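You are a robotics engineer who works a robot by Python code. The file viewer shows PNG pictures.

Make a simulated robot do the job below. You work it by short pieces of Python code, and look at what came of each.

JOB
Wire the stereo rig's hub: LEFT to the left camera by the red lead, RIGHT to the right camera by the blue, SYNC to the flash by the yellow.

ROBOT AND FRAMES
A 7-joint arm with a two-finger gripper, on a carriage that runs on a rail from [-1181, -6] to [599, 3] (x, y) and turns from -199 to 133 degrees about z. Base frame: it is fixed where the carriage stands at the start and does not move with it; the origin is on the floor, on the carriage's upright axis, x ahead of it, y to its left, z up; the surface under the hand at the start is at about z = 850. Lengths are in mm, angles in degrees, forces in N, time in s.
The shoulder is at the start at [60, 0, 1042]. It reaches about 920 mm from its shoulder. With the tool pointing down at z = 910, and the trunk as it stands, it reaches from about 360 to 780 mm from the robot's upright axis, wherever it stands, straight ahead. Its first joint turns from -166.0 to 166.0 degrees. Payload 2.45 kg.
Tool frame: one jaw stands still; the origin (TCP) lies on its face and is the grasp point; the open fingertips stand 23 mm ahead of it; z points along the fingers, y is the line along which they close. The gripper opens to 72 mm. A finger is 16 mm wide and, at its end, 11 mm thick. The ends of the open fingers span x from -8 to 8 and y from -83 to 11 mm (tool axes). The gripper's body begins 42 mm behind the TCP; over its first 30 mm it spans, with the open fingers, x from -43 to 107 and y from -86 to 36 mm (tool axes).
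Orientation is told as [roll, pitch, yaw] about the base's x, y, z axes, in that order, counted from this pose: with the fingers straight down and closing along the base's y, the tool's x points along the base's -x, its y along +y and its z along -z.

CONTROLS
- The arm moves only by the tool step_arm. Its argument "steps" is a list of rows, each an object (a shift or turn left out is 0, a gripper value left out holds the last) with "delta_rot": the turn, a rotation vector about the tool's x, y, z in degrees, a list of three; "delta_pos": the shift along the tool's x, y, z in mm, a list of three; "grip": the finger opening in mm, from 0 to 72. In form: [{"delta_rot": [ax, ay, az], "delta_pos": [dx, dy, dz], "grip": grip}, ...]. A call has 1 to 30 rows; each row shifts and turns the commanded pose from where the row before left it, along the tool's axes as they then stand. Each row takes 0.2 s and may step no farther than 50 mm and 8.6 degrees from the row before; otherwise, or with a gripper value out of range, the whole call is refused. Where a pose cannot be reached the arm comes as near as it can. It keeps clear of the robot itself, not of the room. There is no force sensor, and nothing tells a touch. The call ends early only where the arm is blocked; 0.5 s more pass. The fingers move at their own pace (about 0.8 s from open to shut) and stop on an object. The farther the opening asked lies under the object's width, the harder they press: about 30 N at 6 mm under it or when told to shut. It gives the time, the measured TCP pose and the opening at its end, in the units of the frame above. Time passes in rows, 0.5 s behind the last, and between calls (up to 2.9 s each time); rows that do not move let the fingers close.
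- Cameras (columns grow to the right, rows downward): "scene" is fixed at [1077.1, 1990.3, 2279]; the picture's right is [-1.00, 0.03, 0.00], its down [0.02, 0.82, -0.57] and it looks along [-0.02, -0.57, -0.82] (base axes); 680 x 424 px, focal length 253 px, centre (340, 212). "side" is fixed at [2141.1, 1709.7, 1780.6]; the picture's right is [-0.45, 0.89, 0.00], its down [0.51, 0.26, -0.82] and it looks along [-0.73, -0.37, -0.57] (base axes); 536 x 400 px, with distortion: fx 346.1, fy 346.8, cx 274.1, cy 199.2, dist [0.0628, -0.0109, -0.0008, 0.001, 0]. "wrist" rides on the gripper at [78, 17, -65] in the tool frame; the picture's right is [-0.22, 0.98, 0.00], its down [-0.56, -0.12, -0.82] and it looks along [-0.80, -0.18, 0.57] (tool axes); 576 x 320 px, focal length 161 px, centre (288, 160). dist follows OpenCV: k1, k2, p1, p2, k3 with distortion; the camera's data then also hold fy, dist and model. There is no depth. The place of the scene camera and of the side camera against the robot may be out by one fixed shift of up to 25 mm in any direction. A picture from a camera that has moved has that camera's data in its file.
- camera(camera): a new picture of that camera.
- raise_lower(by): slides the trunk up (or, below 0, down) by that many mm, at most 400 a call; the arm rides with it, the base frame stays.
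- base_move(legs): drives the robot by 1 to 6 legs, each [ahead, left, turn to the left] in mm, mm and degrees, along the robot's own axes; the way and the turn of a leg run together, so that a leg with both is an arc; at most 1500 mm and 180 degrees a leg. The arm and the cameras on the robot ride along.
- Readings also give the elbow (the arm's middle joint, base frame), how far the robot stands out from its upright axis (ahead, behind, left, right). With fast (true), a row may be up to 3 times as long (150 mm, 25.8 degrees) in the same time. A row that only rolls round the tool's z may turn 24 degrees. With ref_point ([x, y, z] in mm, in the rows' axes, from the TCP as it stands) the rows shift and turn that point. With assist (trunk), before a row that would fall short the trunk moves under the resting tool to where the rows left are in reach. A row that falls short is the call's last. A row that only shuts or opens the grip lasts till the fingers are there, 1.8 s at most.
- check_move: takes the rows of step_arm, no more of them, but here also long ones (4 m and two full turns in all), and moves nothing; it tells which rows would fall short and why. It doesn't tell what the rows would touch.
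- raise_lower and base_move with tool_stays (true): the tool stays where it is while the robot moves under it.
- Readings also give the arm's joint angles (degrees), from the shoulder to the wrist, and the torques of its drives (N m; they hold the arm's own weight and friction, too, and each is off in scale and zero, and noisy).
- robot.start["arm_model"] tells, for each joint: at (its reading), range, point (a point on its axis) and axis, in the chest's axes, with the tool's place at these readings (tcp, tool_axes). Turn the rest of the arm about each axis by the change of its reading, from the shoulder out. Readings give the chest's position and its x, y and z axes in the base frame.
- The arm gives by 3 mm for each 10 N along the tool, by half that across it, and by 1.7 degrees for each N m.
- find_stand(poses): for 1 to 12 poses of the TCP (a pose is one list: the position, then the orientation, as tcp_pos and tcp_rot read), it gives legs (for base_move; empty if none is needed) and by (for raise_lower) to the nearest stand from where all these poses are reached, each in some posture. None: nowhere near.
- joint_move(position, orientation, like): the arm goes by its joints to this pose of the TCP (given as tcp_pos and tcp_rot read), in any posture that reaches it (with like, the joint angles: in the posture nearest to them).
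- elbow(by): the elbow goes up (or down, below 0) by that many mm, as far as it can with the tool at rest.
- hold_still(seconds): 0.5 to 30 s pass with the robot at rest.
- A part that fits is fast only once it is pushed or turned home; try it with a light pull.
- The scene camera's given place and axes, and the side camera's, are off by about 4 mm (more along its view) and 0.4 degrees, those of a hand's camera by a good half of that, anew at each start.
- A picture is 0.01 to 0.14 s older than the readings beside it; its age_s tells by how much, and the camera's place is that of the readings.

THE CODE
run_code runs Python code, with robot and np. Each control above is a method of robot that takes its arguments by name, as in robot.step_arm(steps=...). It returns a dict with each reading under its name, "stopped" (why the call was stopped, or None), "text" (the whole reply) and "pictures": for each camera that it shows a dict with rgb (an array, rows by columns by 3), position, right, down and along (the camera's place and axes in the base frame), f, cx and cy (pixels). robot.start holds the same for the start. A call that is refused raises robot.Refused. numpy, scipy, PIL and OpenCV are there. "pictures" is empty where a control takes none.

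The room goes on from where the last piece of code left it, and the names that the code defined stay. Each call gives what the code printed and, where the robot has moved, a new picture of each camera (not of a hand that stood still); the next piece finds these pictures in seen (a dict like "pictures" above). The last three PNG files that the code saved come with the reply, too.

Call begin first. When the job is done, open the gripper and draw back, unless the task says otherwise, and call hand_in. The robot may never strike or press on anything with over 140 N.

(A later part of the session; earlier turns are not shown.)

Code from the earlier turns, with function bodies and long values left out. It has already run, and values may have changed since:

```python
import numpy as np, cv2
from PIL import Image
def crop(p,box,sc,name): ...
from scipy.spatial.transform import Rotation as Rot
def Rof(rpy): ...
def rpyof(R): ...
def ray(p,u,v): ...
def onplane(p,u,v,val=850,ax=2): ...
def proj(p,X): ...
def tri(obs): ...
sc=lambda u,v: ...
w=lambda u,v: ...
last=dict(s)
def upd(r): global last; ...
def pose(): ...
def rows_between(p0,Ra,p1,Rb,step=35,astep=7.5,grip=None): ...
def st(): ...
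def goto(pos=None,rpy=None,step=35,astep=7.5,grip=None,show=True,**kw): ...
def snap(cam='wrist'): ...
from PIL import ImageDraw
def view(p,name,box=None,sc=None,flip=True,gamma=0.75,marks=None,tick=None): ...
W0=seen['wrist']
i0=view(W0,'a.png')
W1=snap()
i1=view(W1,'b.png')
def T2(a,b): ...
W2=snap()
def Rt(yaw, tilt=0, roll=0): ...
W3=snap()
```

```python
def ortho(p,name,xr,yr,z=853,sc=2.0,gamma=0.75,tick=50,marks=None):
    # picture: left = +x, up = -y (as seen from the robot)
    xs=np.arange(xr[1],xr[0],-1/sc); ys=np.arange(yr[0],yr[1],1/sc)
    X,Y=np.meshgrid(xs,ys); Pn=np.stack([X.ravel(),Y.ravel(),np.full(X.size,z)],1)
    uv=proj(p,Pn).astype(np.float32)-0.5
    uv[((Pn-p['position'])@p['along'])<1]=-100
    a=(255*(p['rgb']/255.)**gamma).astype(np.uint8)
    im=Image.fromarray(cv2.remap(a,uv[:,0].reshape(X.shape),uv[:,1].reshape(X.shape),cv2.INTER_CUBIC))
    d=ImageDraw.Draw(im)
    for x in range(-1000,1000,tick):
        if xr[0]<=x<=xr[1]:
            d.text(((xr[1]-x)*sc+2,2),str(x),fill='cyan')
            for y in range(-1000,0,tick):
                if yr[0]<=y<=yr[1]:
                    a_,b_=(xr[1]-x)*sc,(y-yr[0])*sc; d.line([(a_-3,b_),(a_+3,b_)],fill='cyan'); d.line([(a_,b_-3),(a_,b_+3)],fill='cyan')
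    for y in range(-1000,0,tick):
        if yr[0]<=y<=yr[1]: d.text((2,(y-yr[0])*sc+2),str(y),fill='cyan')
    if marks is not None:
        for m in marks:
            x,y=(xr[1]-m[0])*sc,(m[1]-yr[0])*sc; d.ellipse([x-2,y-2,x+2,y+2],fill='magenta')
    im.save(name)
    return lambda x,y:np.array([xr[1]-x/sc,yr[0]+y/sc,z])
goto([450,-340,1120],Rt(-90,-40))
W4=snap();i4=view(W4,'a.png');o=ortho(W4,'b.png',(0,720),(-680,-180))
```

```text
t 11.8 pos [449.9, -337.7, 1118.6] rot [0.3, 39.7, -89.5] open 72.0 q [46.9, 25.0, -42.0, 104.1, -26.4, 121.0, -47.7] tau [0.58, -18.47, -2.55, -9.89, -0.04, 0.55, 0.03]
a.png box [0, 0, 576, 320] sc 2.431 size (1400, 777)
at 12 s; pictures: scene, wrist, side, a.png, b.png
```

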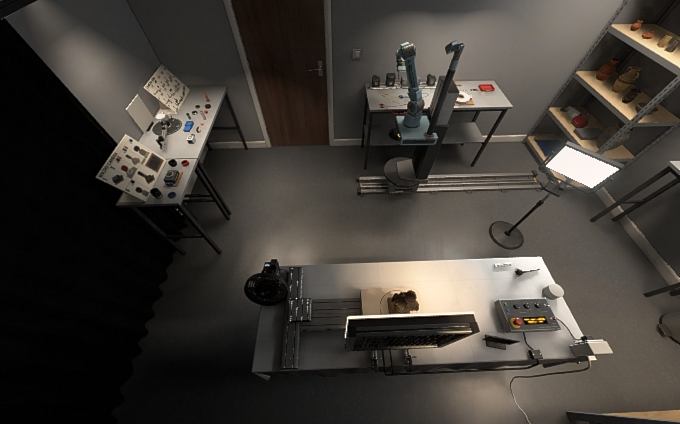

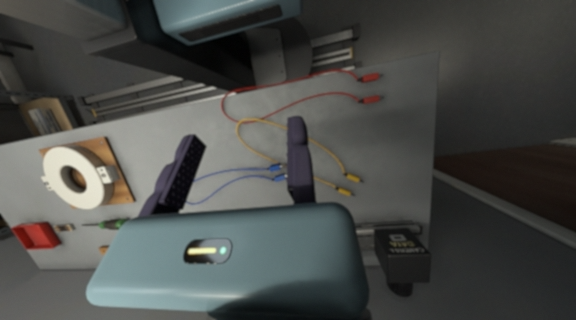

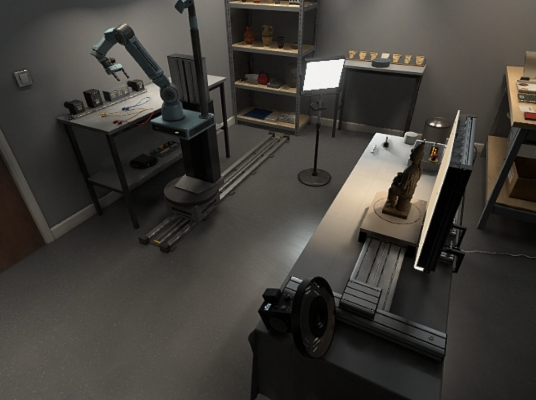

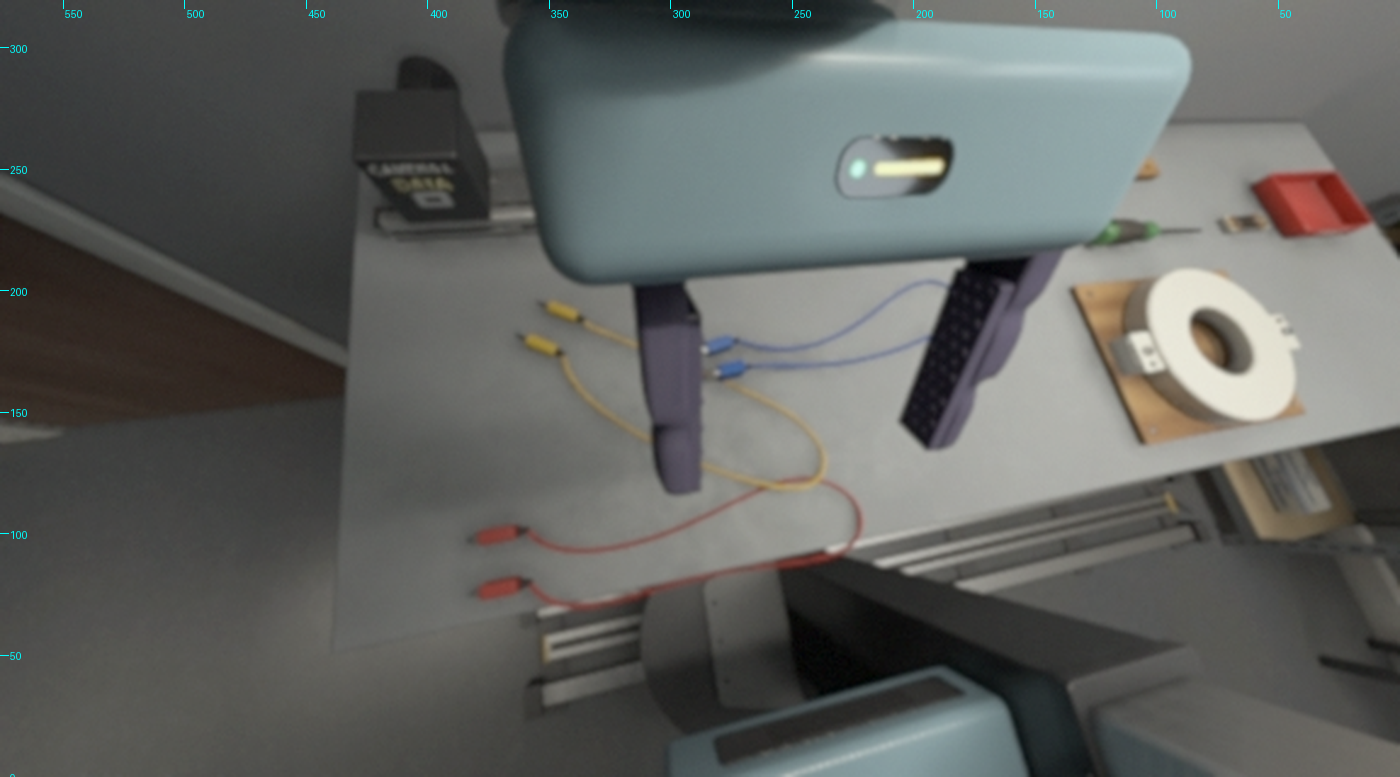

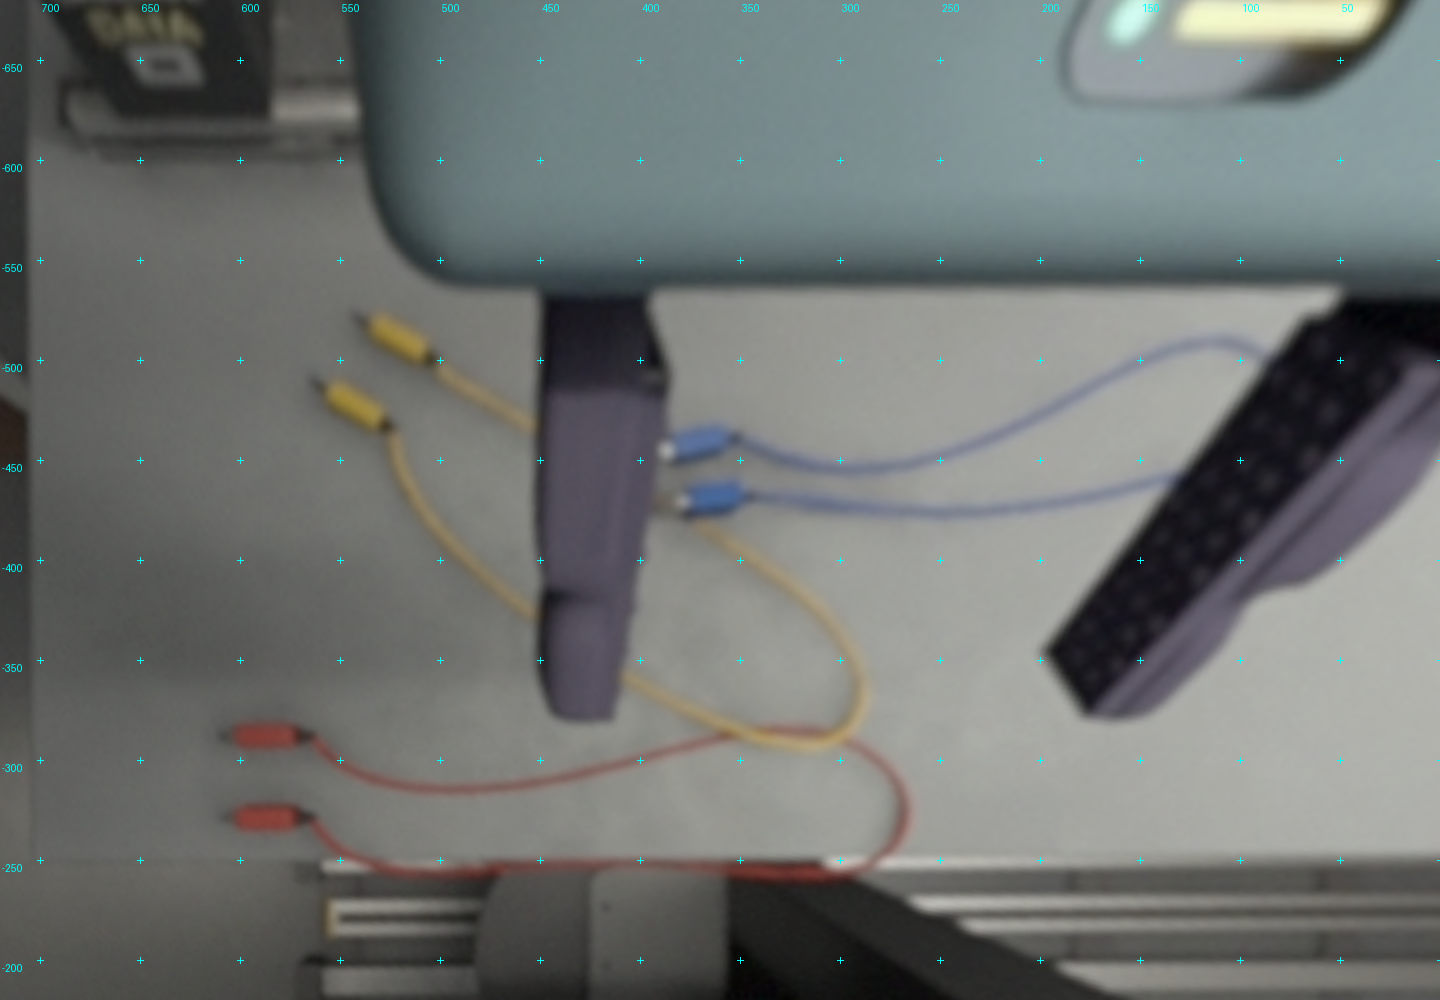

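```python
goto([560,-380,1020],Rt(-45,-10))
goto([590,-255,930],Rt(0,0))
A1=snap();a1=view(A1,'a.png')
goto([605,-335,905],Rt(-70,-15))
A2=snap();a2=view(A2,'b.png')
```

```text
t 13.9 pos [560.5, -379.8, 1018.7] rot [-0.1, 10.4, -45.2] open 72.0 q [33.8, 28.3, -35.5, 109.5, -4.1, 67.4, -49.7] tau [0.84, -20.71, -2.78, -10.42, -0.1, 0.19, -0.03]
t 15.8 pos [589.5, -254.1, 931.1] rot [0.1, -0.1, -0.1] open 72.0 q [34.5, 23.5, -15.6, 135.9, 10.4, 25.7, -71.2] tau [0.21, -18.34, -1.0, -7.25, 0.13, 0.13, 0.0]
a.png box [0, 0, 576, 320] sc 2.431 size (1400, 777)
t 18.2 pos [605.0, -337.5, 902.0] rot [0.0, 14.9, -69.9] open 72.0 q [30.3, 41.7, -33.8, 114.0, 16.5, 58.7, -31.1] tau [0.08, -23.41, -3.55, -6.62, 0.04, 0.23, -0.07]
b.png box [0, 0, 576, 320] sc 2.431 size (1400, 777)
at 18 s; pictures: scene, wrist, side, a.png, b.png
```

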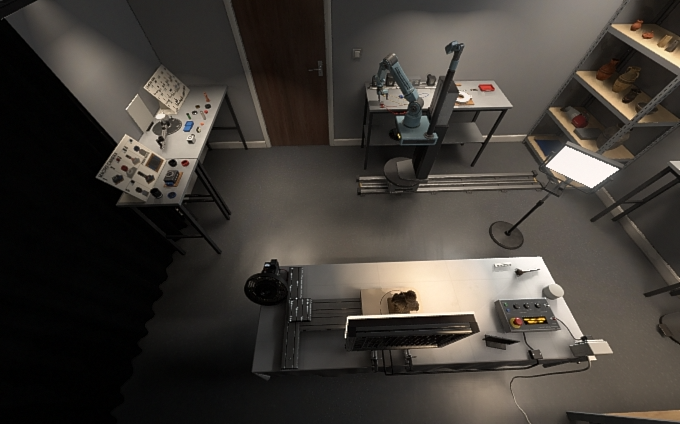

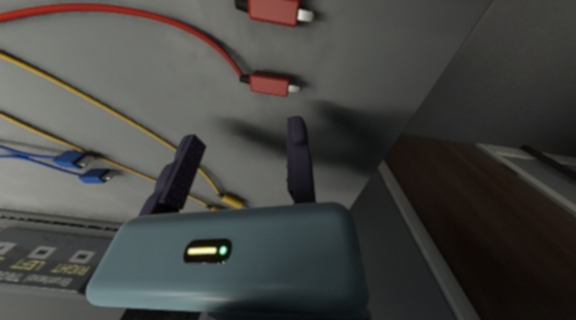

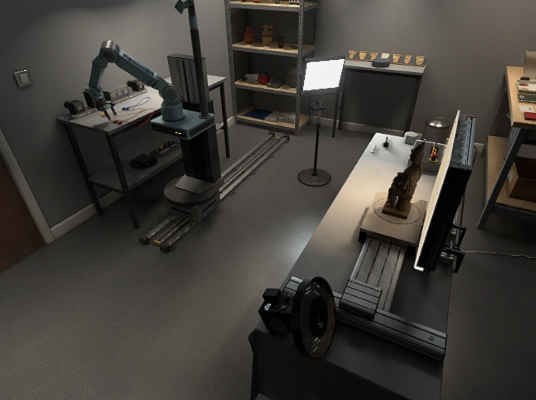

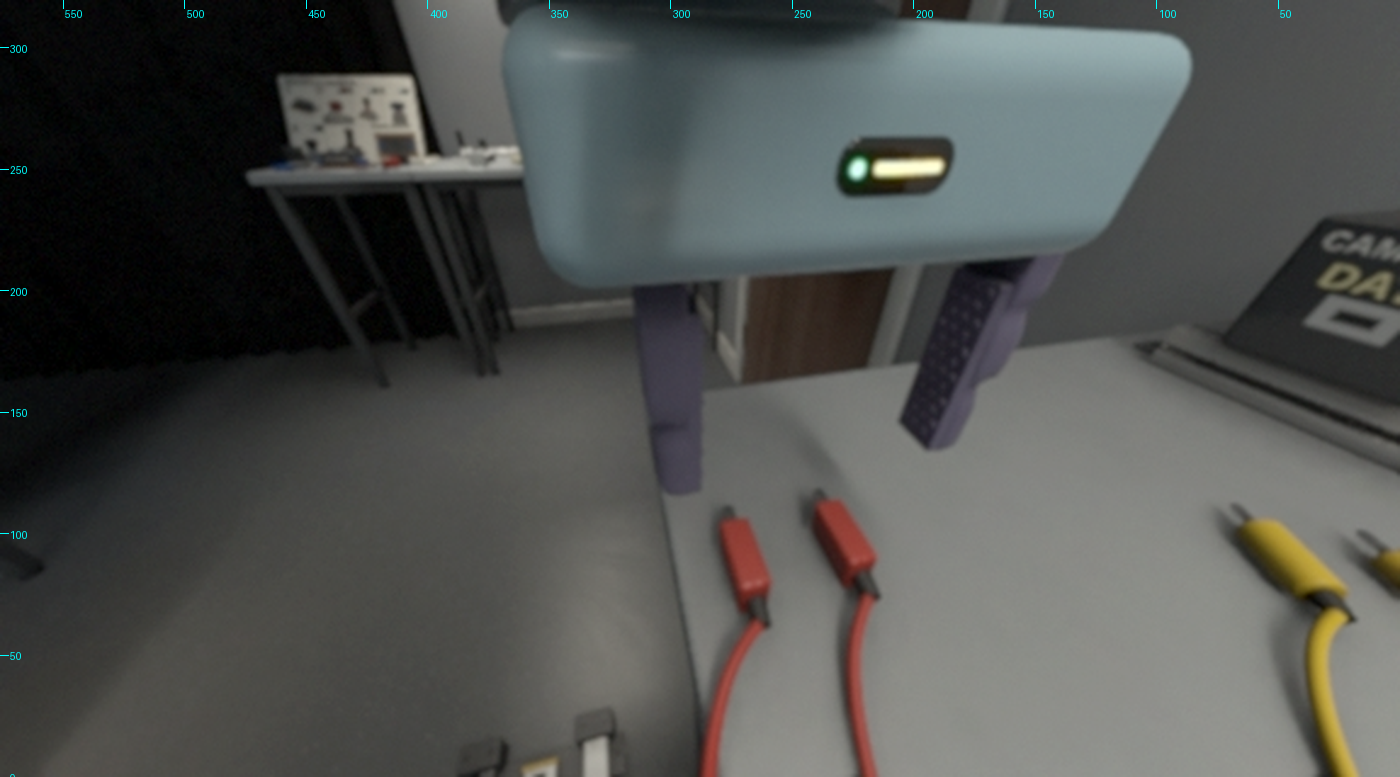

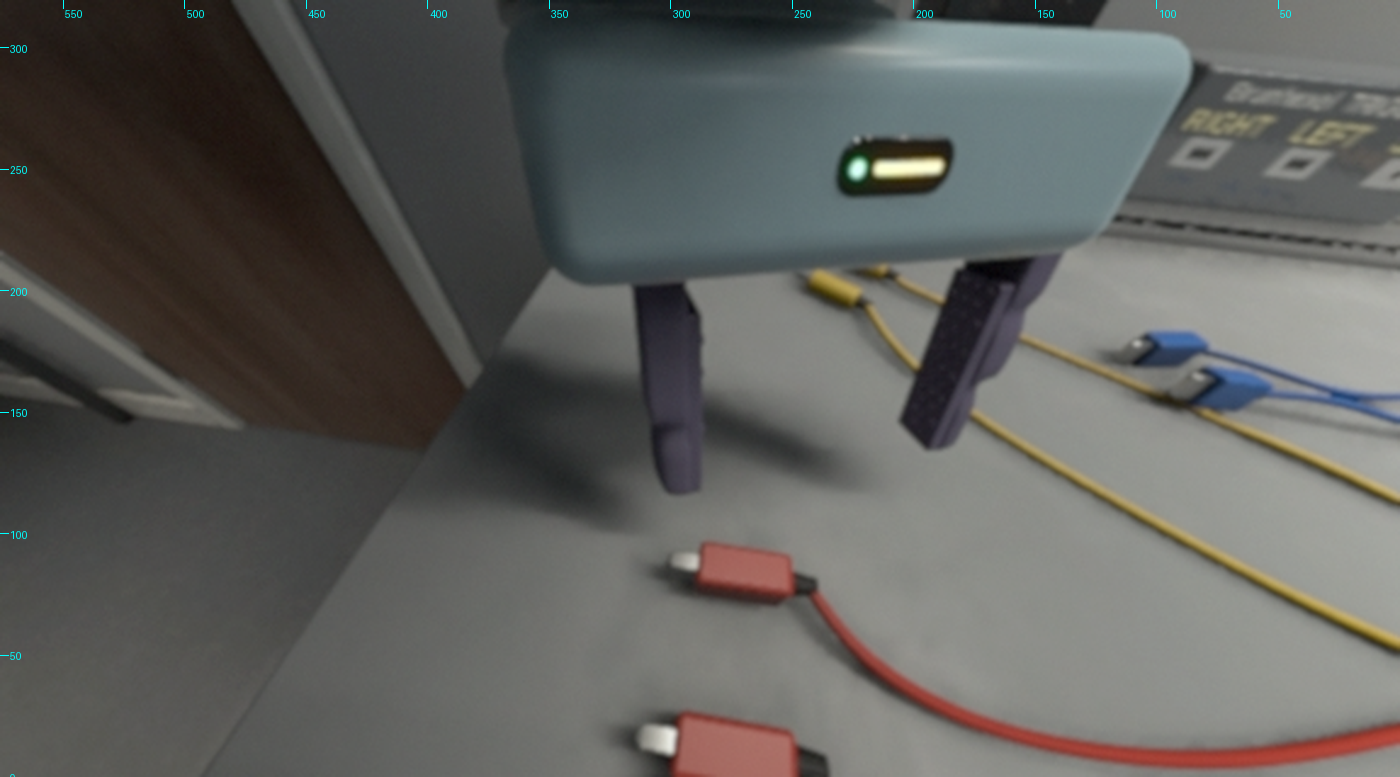

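```python
a1=view(A1,'a.png',(205,50,295,130))
a2=view(A2,'b.png',(225,0,325,110))
goto([585,-300,900],Rt(-130,-25))
A3=snap();a3=view(A3,'c.png')
```

```text
a.png box [205, 50, 295, 130] sc 12.5 size (1125, 1000)
b.png box [225, 0, 325, 110] sc 9.091 size (909, 1000)
t 20.5 pos [585.5, -300.0, 902.5] rot [0.1, 25.0, -130.0] open 72.0 q [32.3, 40.3, -39.9, 126.9, 43.6, 65.2, -7.6] tau [-0.22, -20.99, -3.57, -5.57, 0.09, 0.57, 0.06]
c.png box [0, 0, 576, 320] sc 2.431 size (1400, 777)
at 21 s; pictures: scene, wrist, side, a.png, b.png, c.png
```

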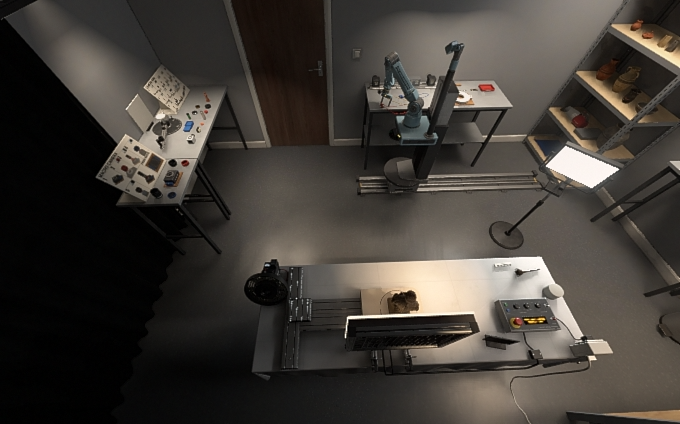

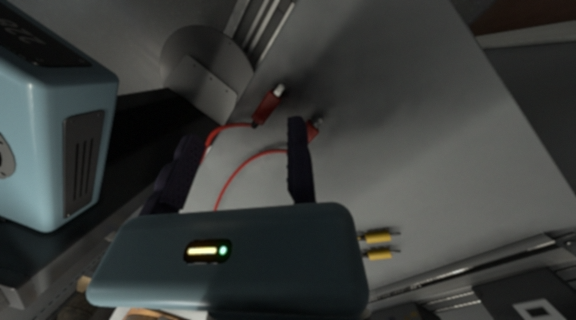

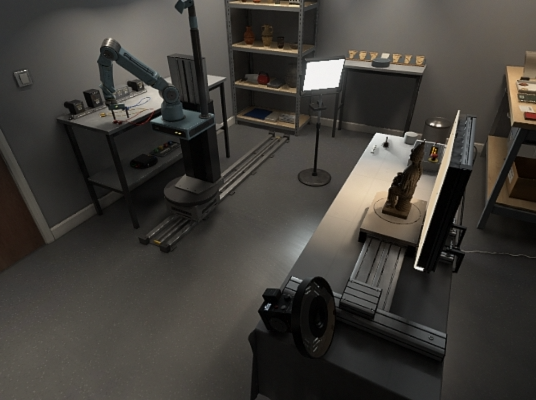

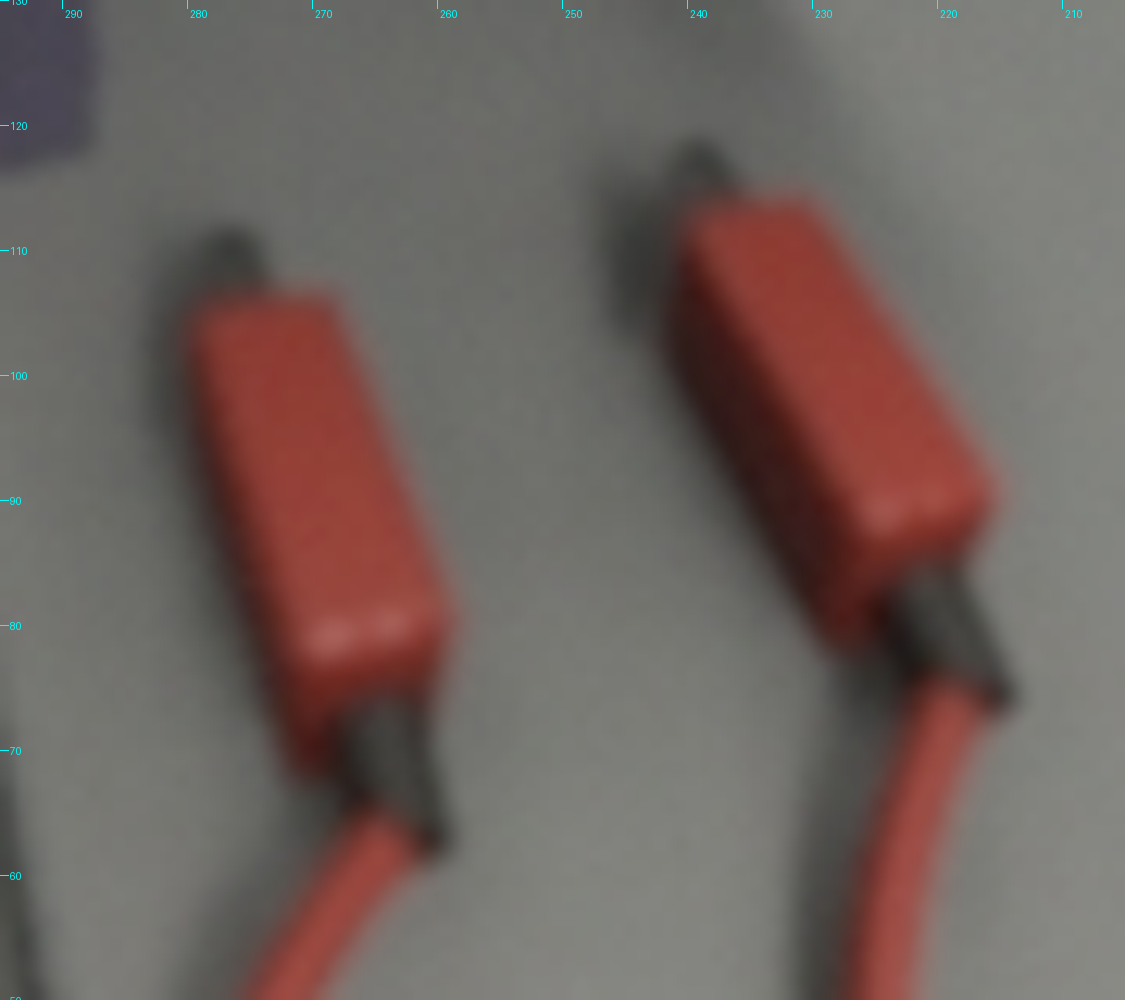

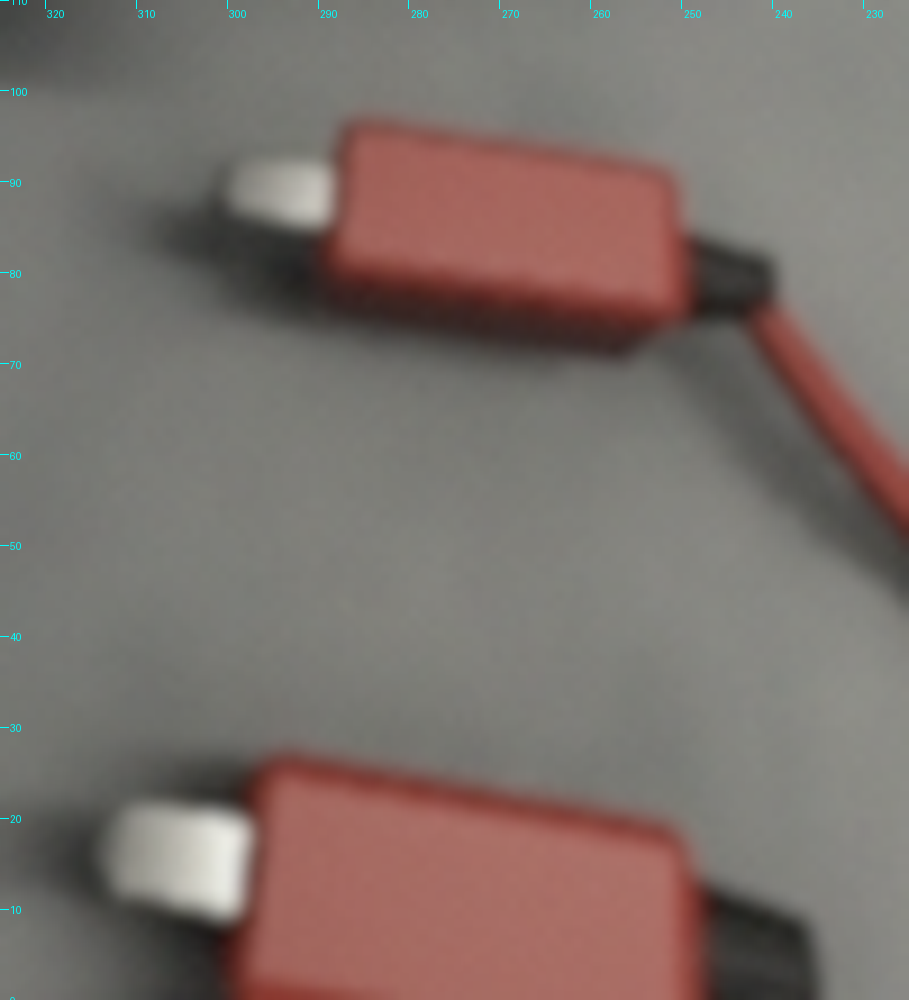

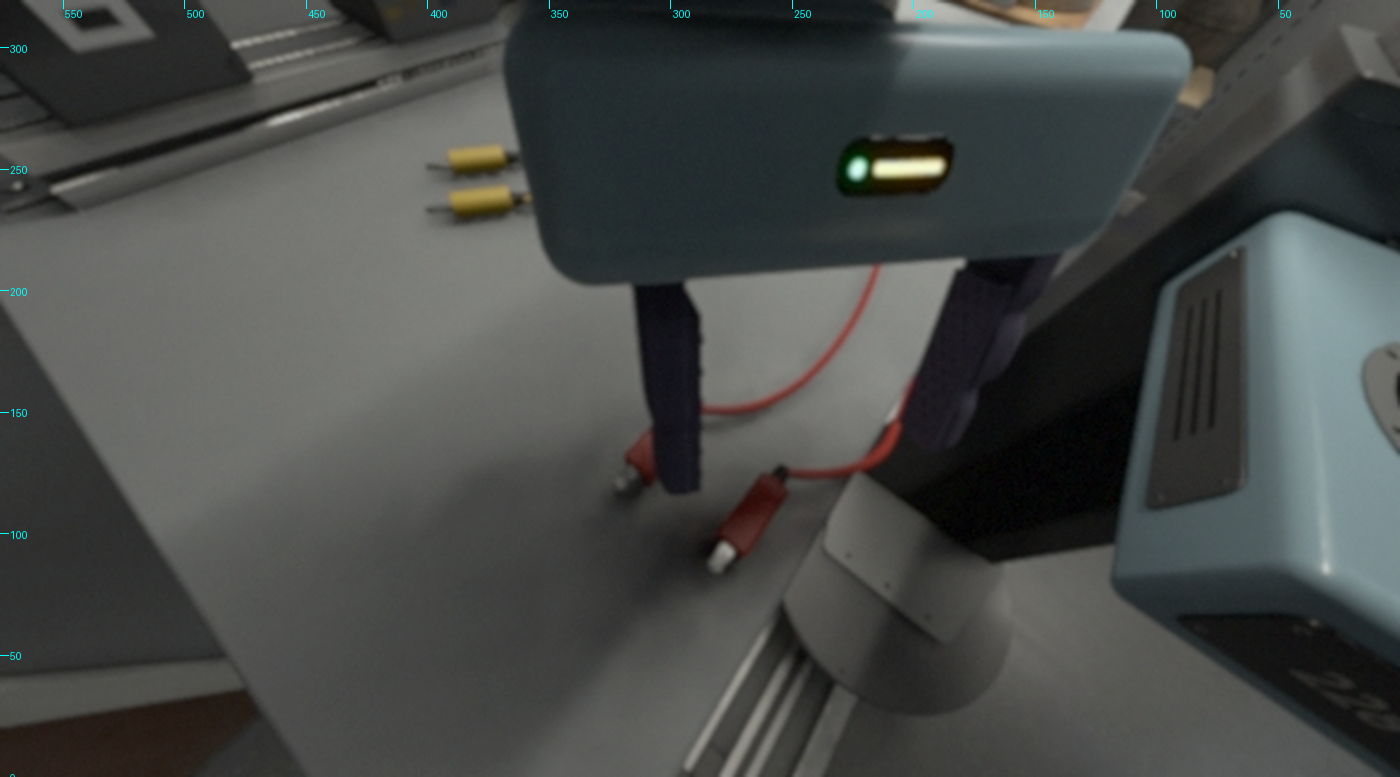

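```python
for n,a,b in [('fl',(690,215),(330,268)),('fr',(810,200),(345,122)),('rl',(865,520),(690,315)),('rr',(1000,490),(672,168)),('rl_bot',(835,655),(625,360)),('boot',(985,690),(775,285)),('tip',(697,145),(228,185))]:
    print(n,tri([(A1,*a1(*a)),(A2,*a2(*b))]))
a3=view(A3,'a.png',(245,75,335,150),gamma=0.55)
goto([560,-300,960],Rt(-130,-10))
goto([520,-320,900],Rt(-170,0))
A4=snap();a4=view(A4,'b.png',gamma=0.6)
```

```text
fl (array([ 599.7, -307.1,  866.9]), [array([-0.3,  0. ]), array([ 0.2, -0.4])])
fr (array([ 600. , -318.3,  865.3]), [array([-0.6,  0.1]), array([ 0.4, -0.8])])
rl (array([ 573. , -307.1,  868. ]), [array([-1.1,  0.1]), array([ 0.5, -1.3])])
rr (array([ 573.8, -318.1,  866.5]), [array([-1. ,  0.1]), array([ 0.5, -1.1])])
rl_bot (array([ 573.6, -308.6,  849. ]), [array([-0.,  0.]), array([ 0., -0.])])
boot (array([ 564.2, -312.4,  860.4]), [array([-1. ,  0.1]), array([ 0.4, -1.1])])
tip (array([ 608.5, -312.8,  863.4]), [array([-0.3,  0. ]), array([ 0.2, -0.4])])
a.png box [245, 75, 335, 150] sc 13.333 size (1200, 1000)
t 21.6 pos [559.2, -299.3, 959.7] rot [0.1, 10.3, -130.0] open 72.0 q [18.5, 31.3, -53.4, 130.0, 34.2, 55.6, 7.0] tau [-0.69, -17.75, -4.11, -7.58, 0.04, 0.47, 0.07]
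t 23.2 pos [521.5, -319.1, 900.0] rot [-0.1, -0.4, -170.3] open 72.0 q [16.3, 46.1, -61.0, 134.1, 54.3, 49.7, 28.7] tau [-0.11, -19.39, -6.25, -5.39, 0.03, 0.25, -0.06]
b.png box [0, 0, 576, 320] sc 2.431 size (1400, 777)
at 23 s; pictures: scene, wrist, side, a.png, b.png
```

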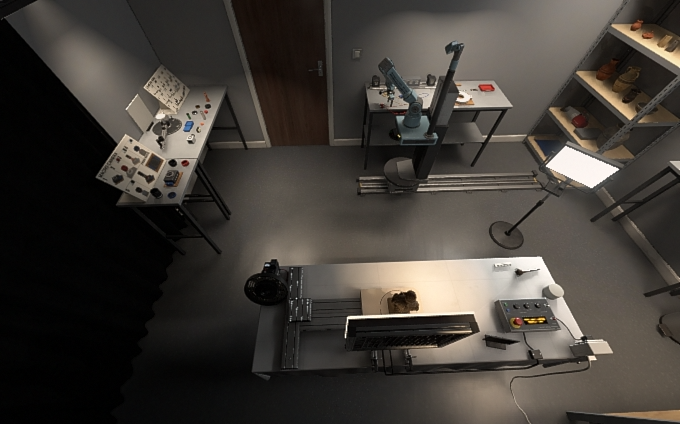

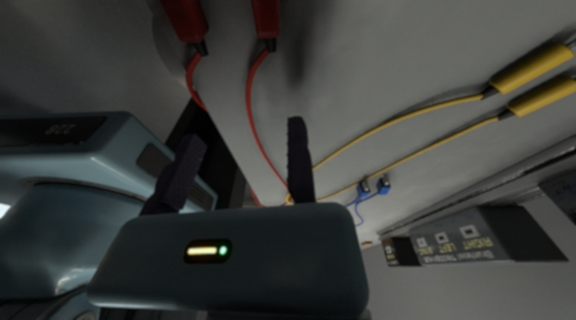

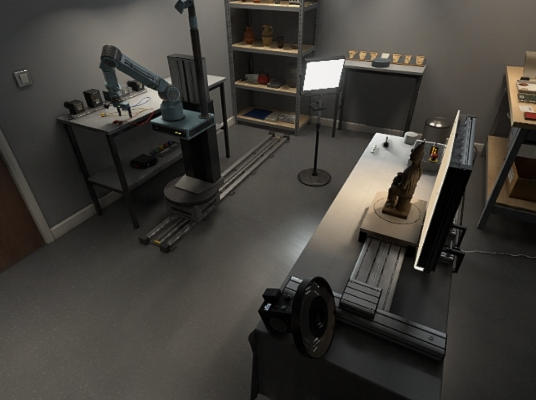

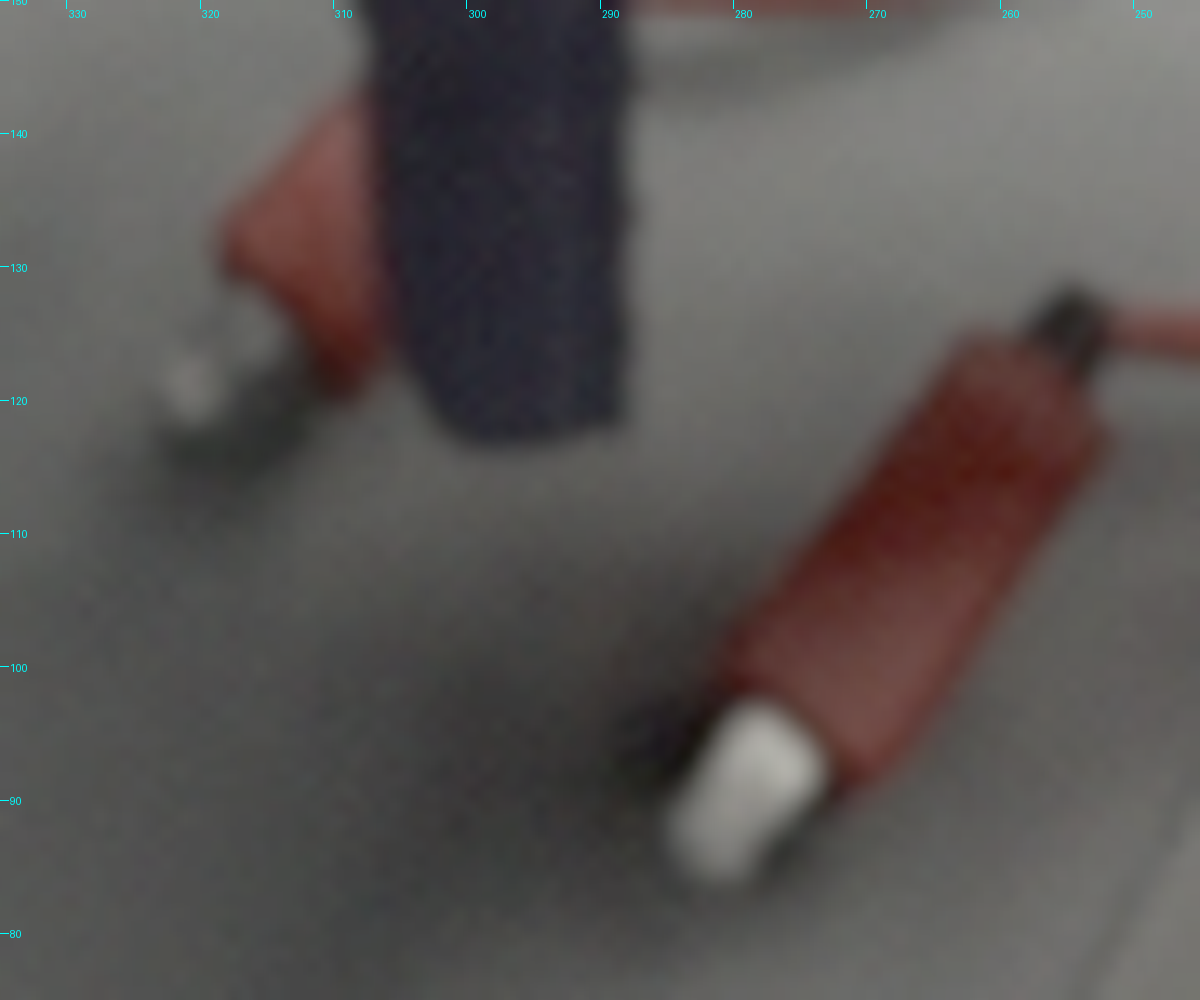

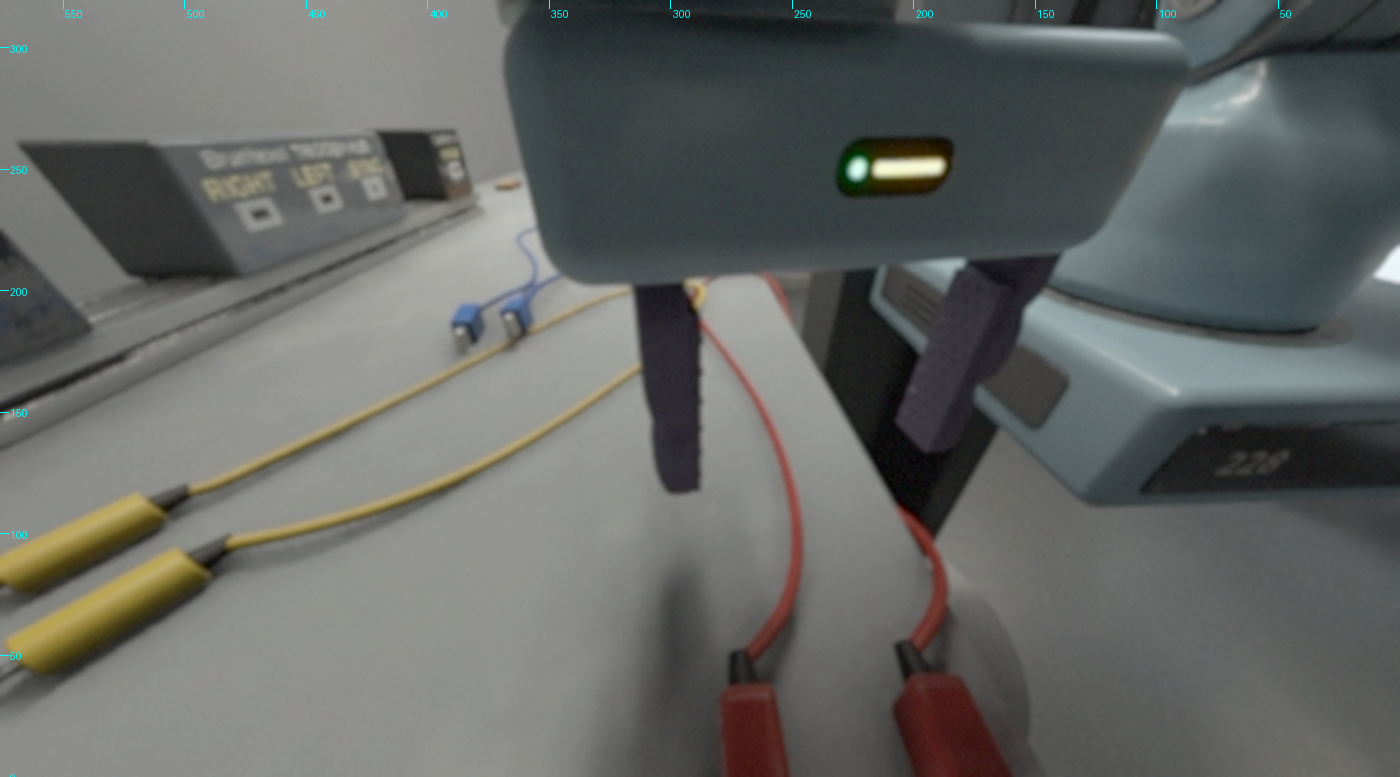

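```python
goto([560,-328,910],Rt(-175,8))
goto([570,-328,897],Rt(-180,15))
A5=snap();a5=view(A5,'a.png',gamma=0.55)
c=proj(A5,[600,-292,860]);print(c)
a5=view(A5,'b.png',(c[0]-60,c[1]-40,c[0]+60,c[1]+45),gamma=0.5)
```

```text
t 24.7 pos [559.5, -327.2, 910.2] rot [0.3, -7.9, -174.6] open 72.0 q [7.2, 51.9, -66.7, 127.3, 44.1, 55.3, 46.9] tau [0.56, -20.56, -6.5, -4.74, 0.06, 0.15, -0.11]
t 25.5 pos [568.9, -329.4, 896.5] rot [-0.5, -15.0, -179.9] open 72.0 q [4.6, 59.0, -68.4, 123.0, 38.2, 60.6, 57.4] tau [1.12, -22.28, -8.09, -4.13, -0.09, 0.15, -0.07]
a.png box [0, 0, 576, 320] sc 2.431 size (1400, 777)
[211.1  80.5]
b.png box [151, 41, 271, 126] sc 11.667 size (1400, 991)
at 26 s; pictures: scene, wrist, side, a.png, b.png
```

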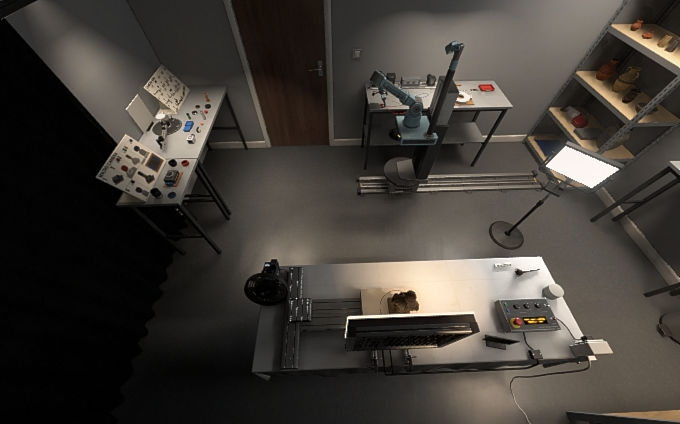

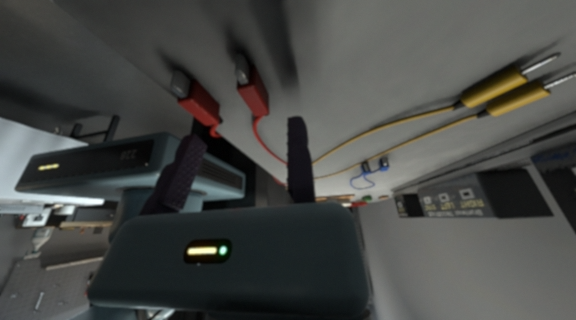

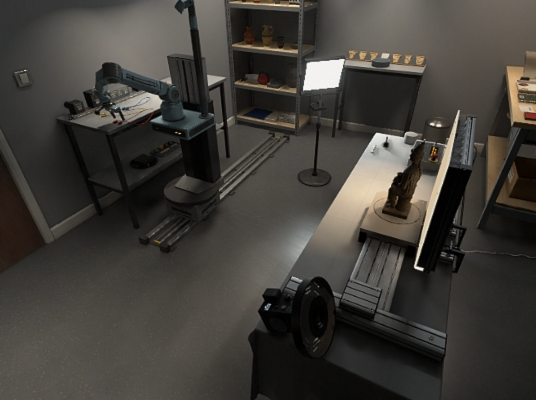

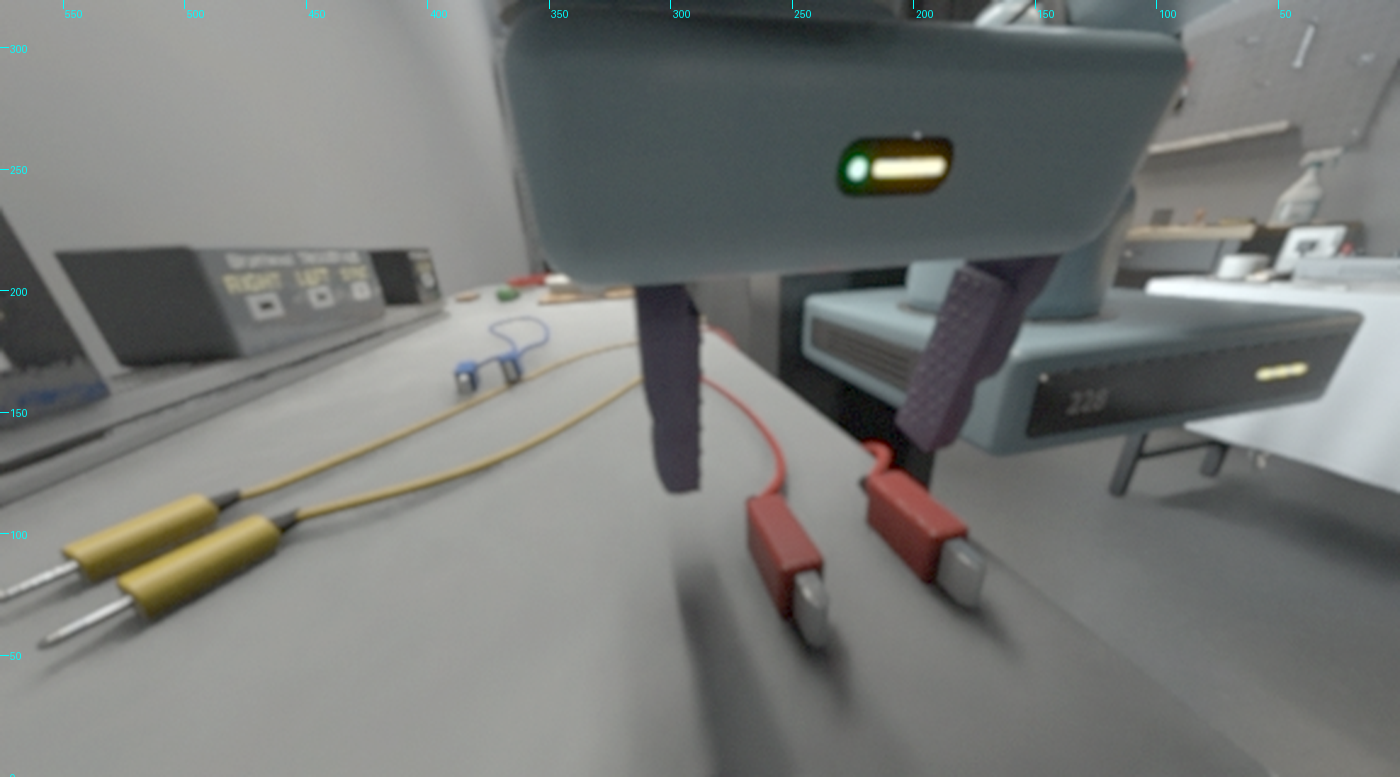

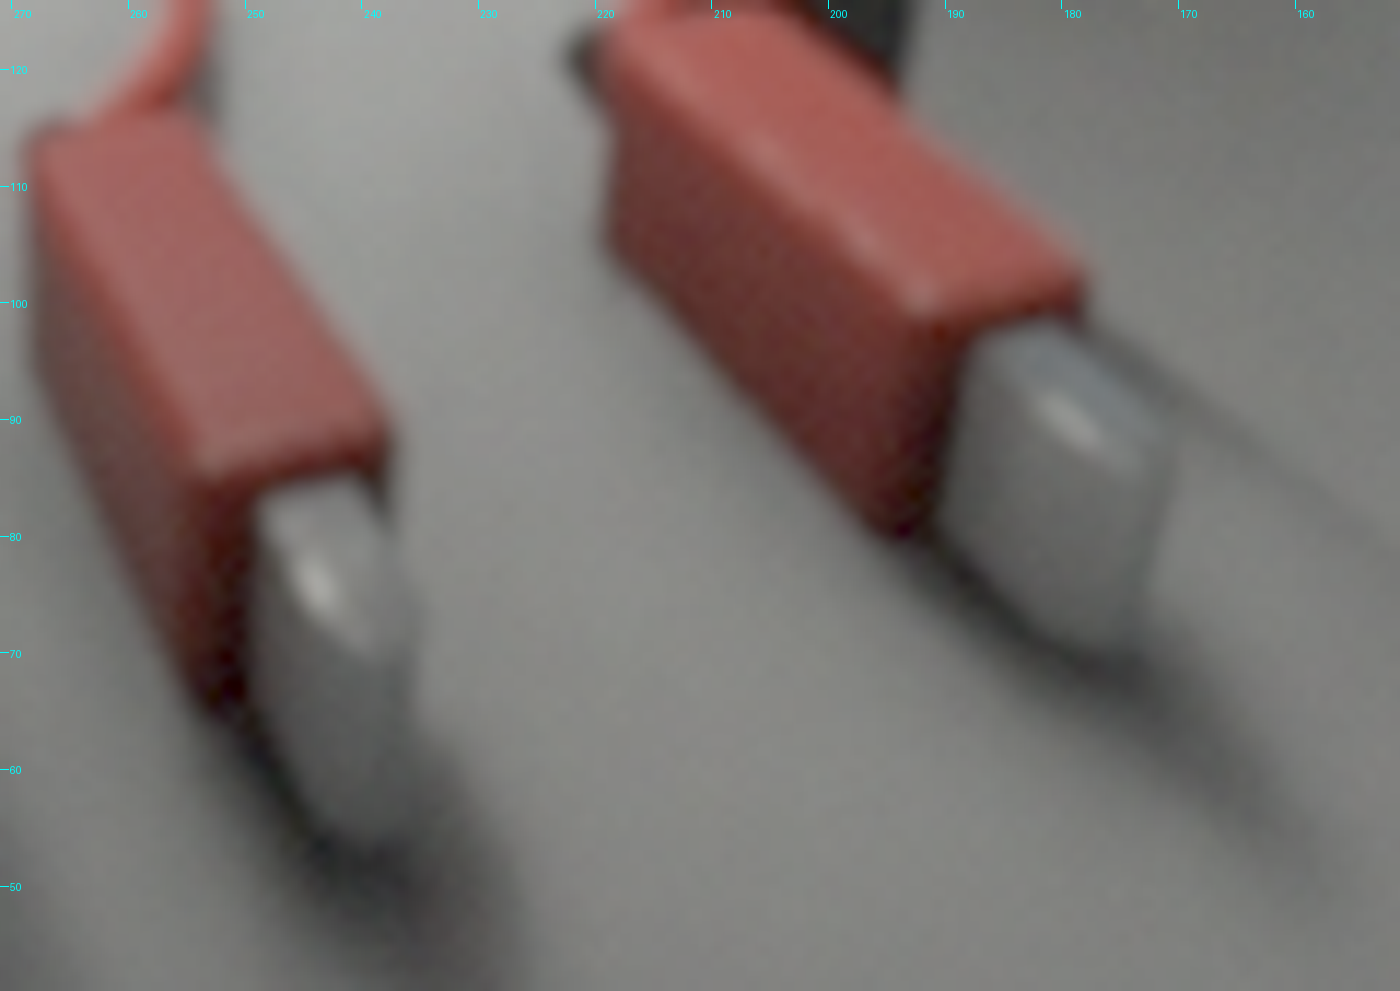

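```python
V=[]
def rec(tag=''):
    p=snap(); p=dict(p); p['tcp']=np.array(last['tcp_pos'],float); p['R']=Rof(last['tcp_rot']); p['tag']=tag; p['open']=last['opening']; return p
goto([560,-350,960],Rt(-160,0))
goto([580,-450,960],Rt(-90,0))
for pos,R in [([630,-535,925],Rt(-90,10)),([590,-530,945],Rt(-115,0)),([640,-530,930],Rt(-60,15)),([540,-520,935],Rt(-90,15)),([485,-535,925],Rt(-90,20)),([450,-520,940],Rt(-115,10)),([480,-520,945],Rt(-60,10))]:
    goto(pos,R,show=False); V.append(rec()); print(last['tcp_pos'],last['tcp_rot'])
def sheet(ps,name,cols=3,gamma=0.7):
    ims=[np.rot90((255*(p['rgb']/255.)**gamma).astype(np.uint8),2) for p in ps]
    while len(ims)%cols: ims.append(np.zeros_like(ims[0]))
    Image.fromarray(np.vstack([np.hstack(ims[i:i+cols]) for i in range(0,len(ims),cols)])).save(name)
sheet(V,'a.png')
```

```text
t 26.8 pos [558.5, -351.0, 959.6] rot [0.3, 0.0, -160.1] open 72.0 q [12.6, 41.1, -64.4, 123.9, 36.7, 56.9, 34.5] tau [-0.19, -18.7, -5.82, -7.84, 0.07, 0.22, -0.01]
t 29.3 pos [580.4, -449.4, 957.7] rot [-0.1, 0.2, -89.8] open 72.0 q [35.1, 40.6, -41.0, 104.2, 19.5, 56.9, -18.9] tau [0.39, -22.72, -4.77, -9.07, 0.11, 0.12, -0.02]
[631.8, -534.3, 924.7] [-0.2, -9.8, -90.0]
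[589.6, -529.4, 947.2] [0.3, -0.3, -115.1]
[639.8, -530.0, 930.1] [-0.3, -14.9, -59.8]
[539.6, -521.1, 934.5] [0.4, -14.9, -90.5]
[486.0, -534.7, 926.4] [-0.2, -19.9, -89.8]
[448.7, -519.4, 939.7] [0.2, -10.1, -114.9]
[481.0, -519.9, 943.1] [0.1, -9.9, -59.9]
at 39 s; pictures: scene, wrist, side, a.png
```

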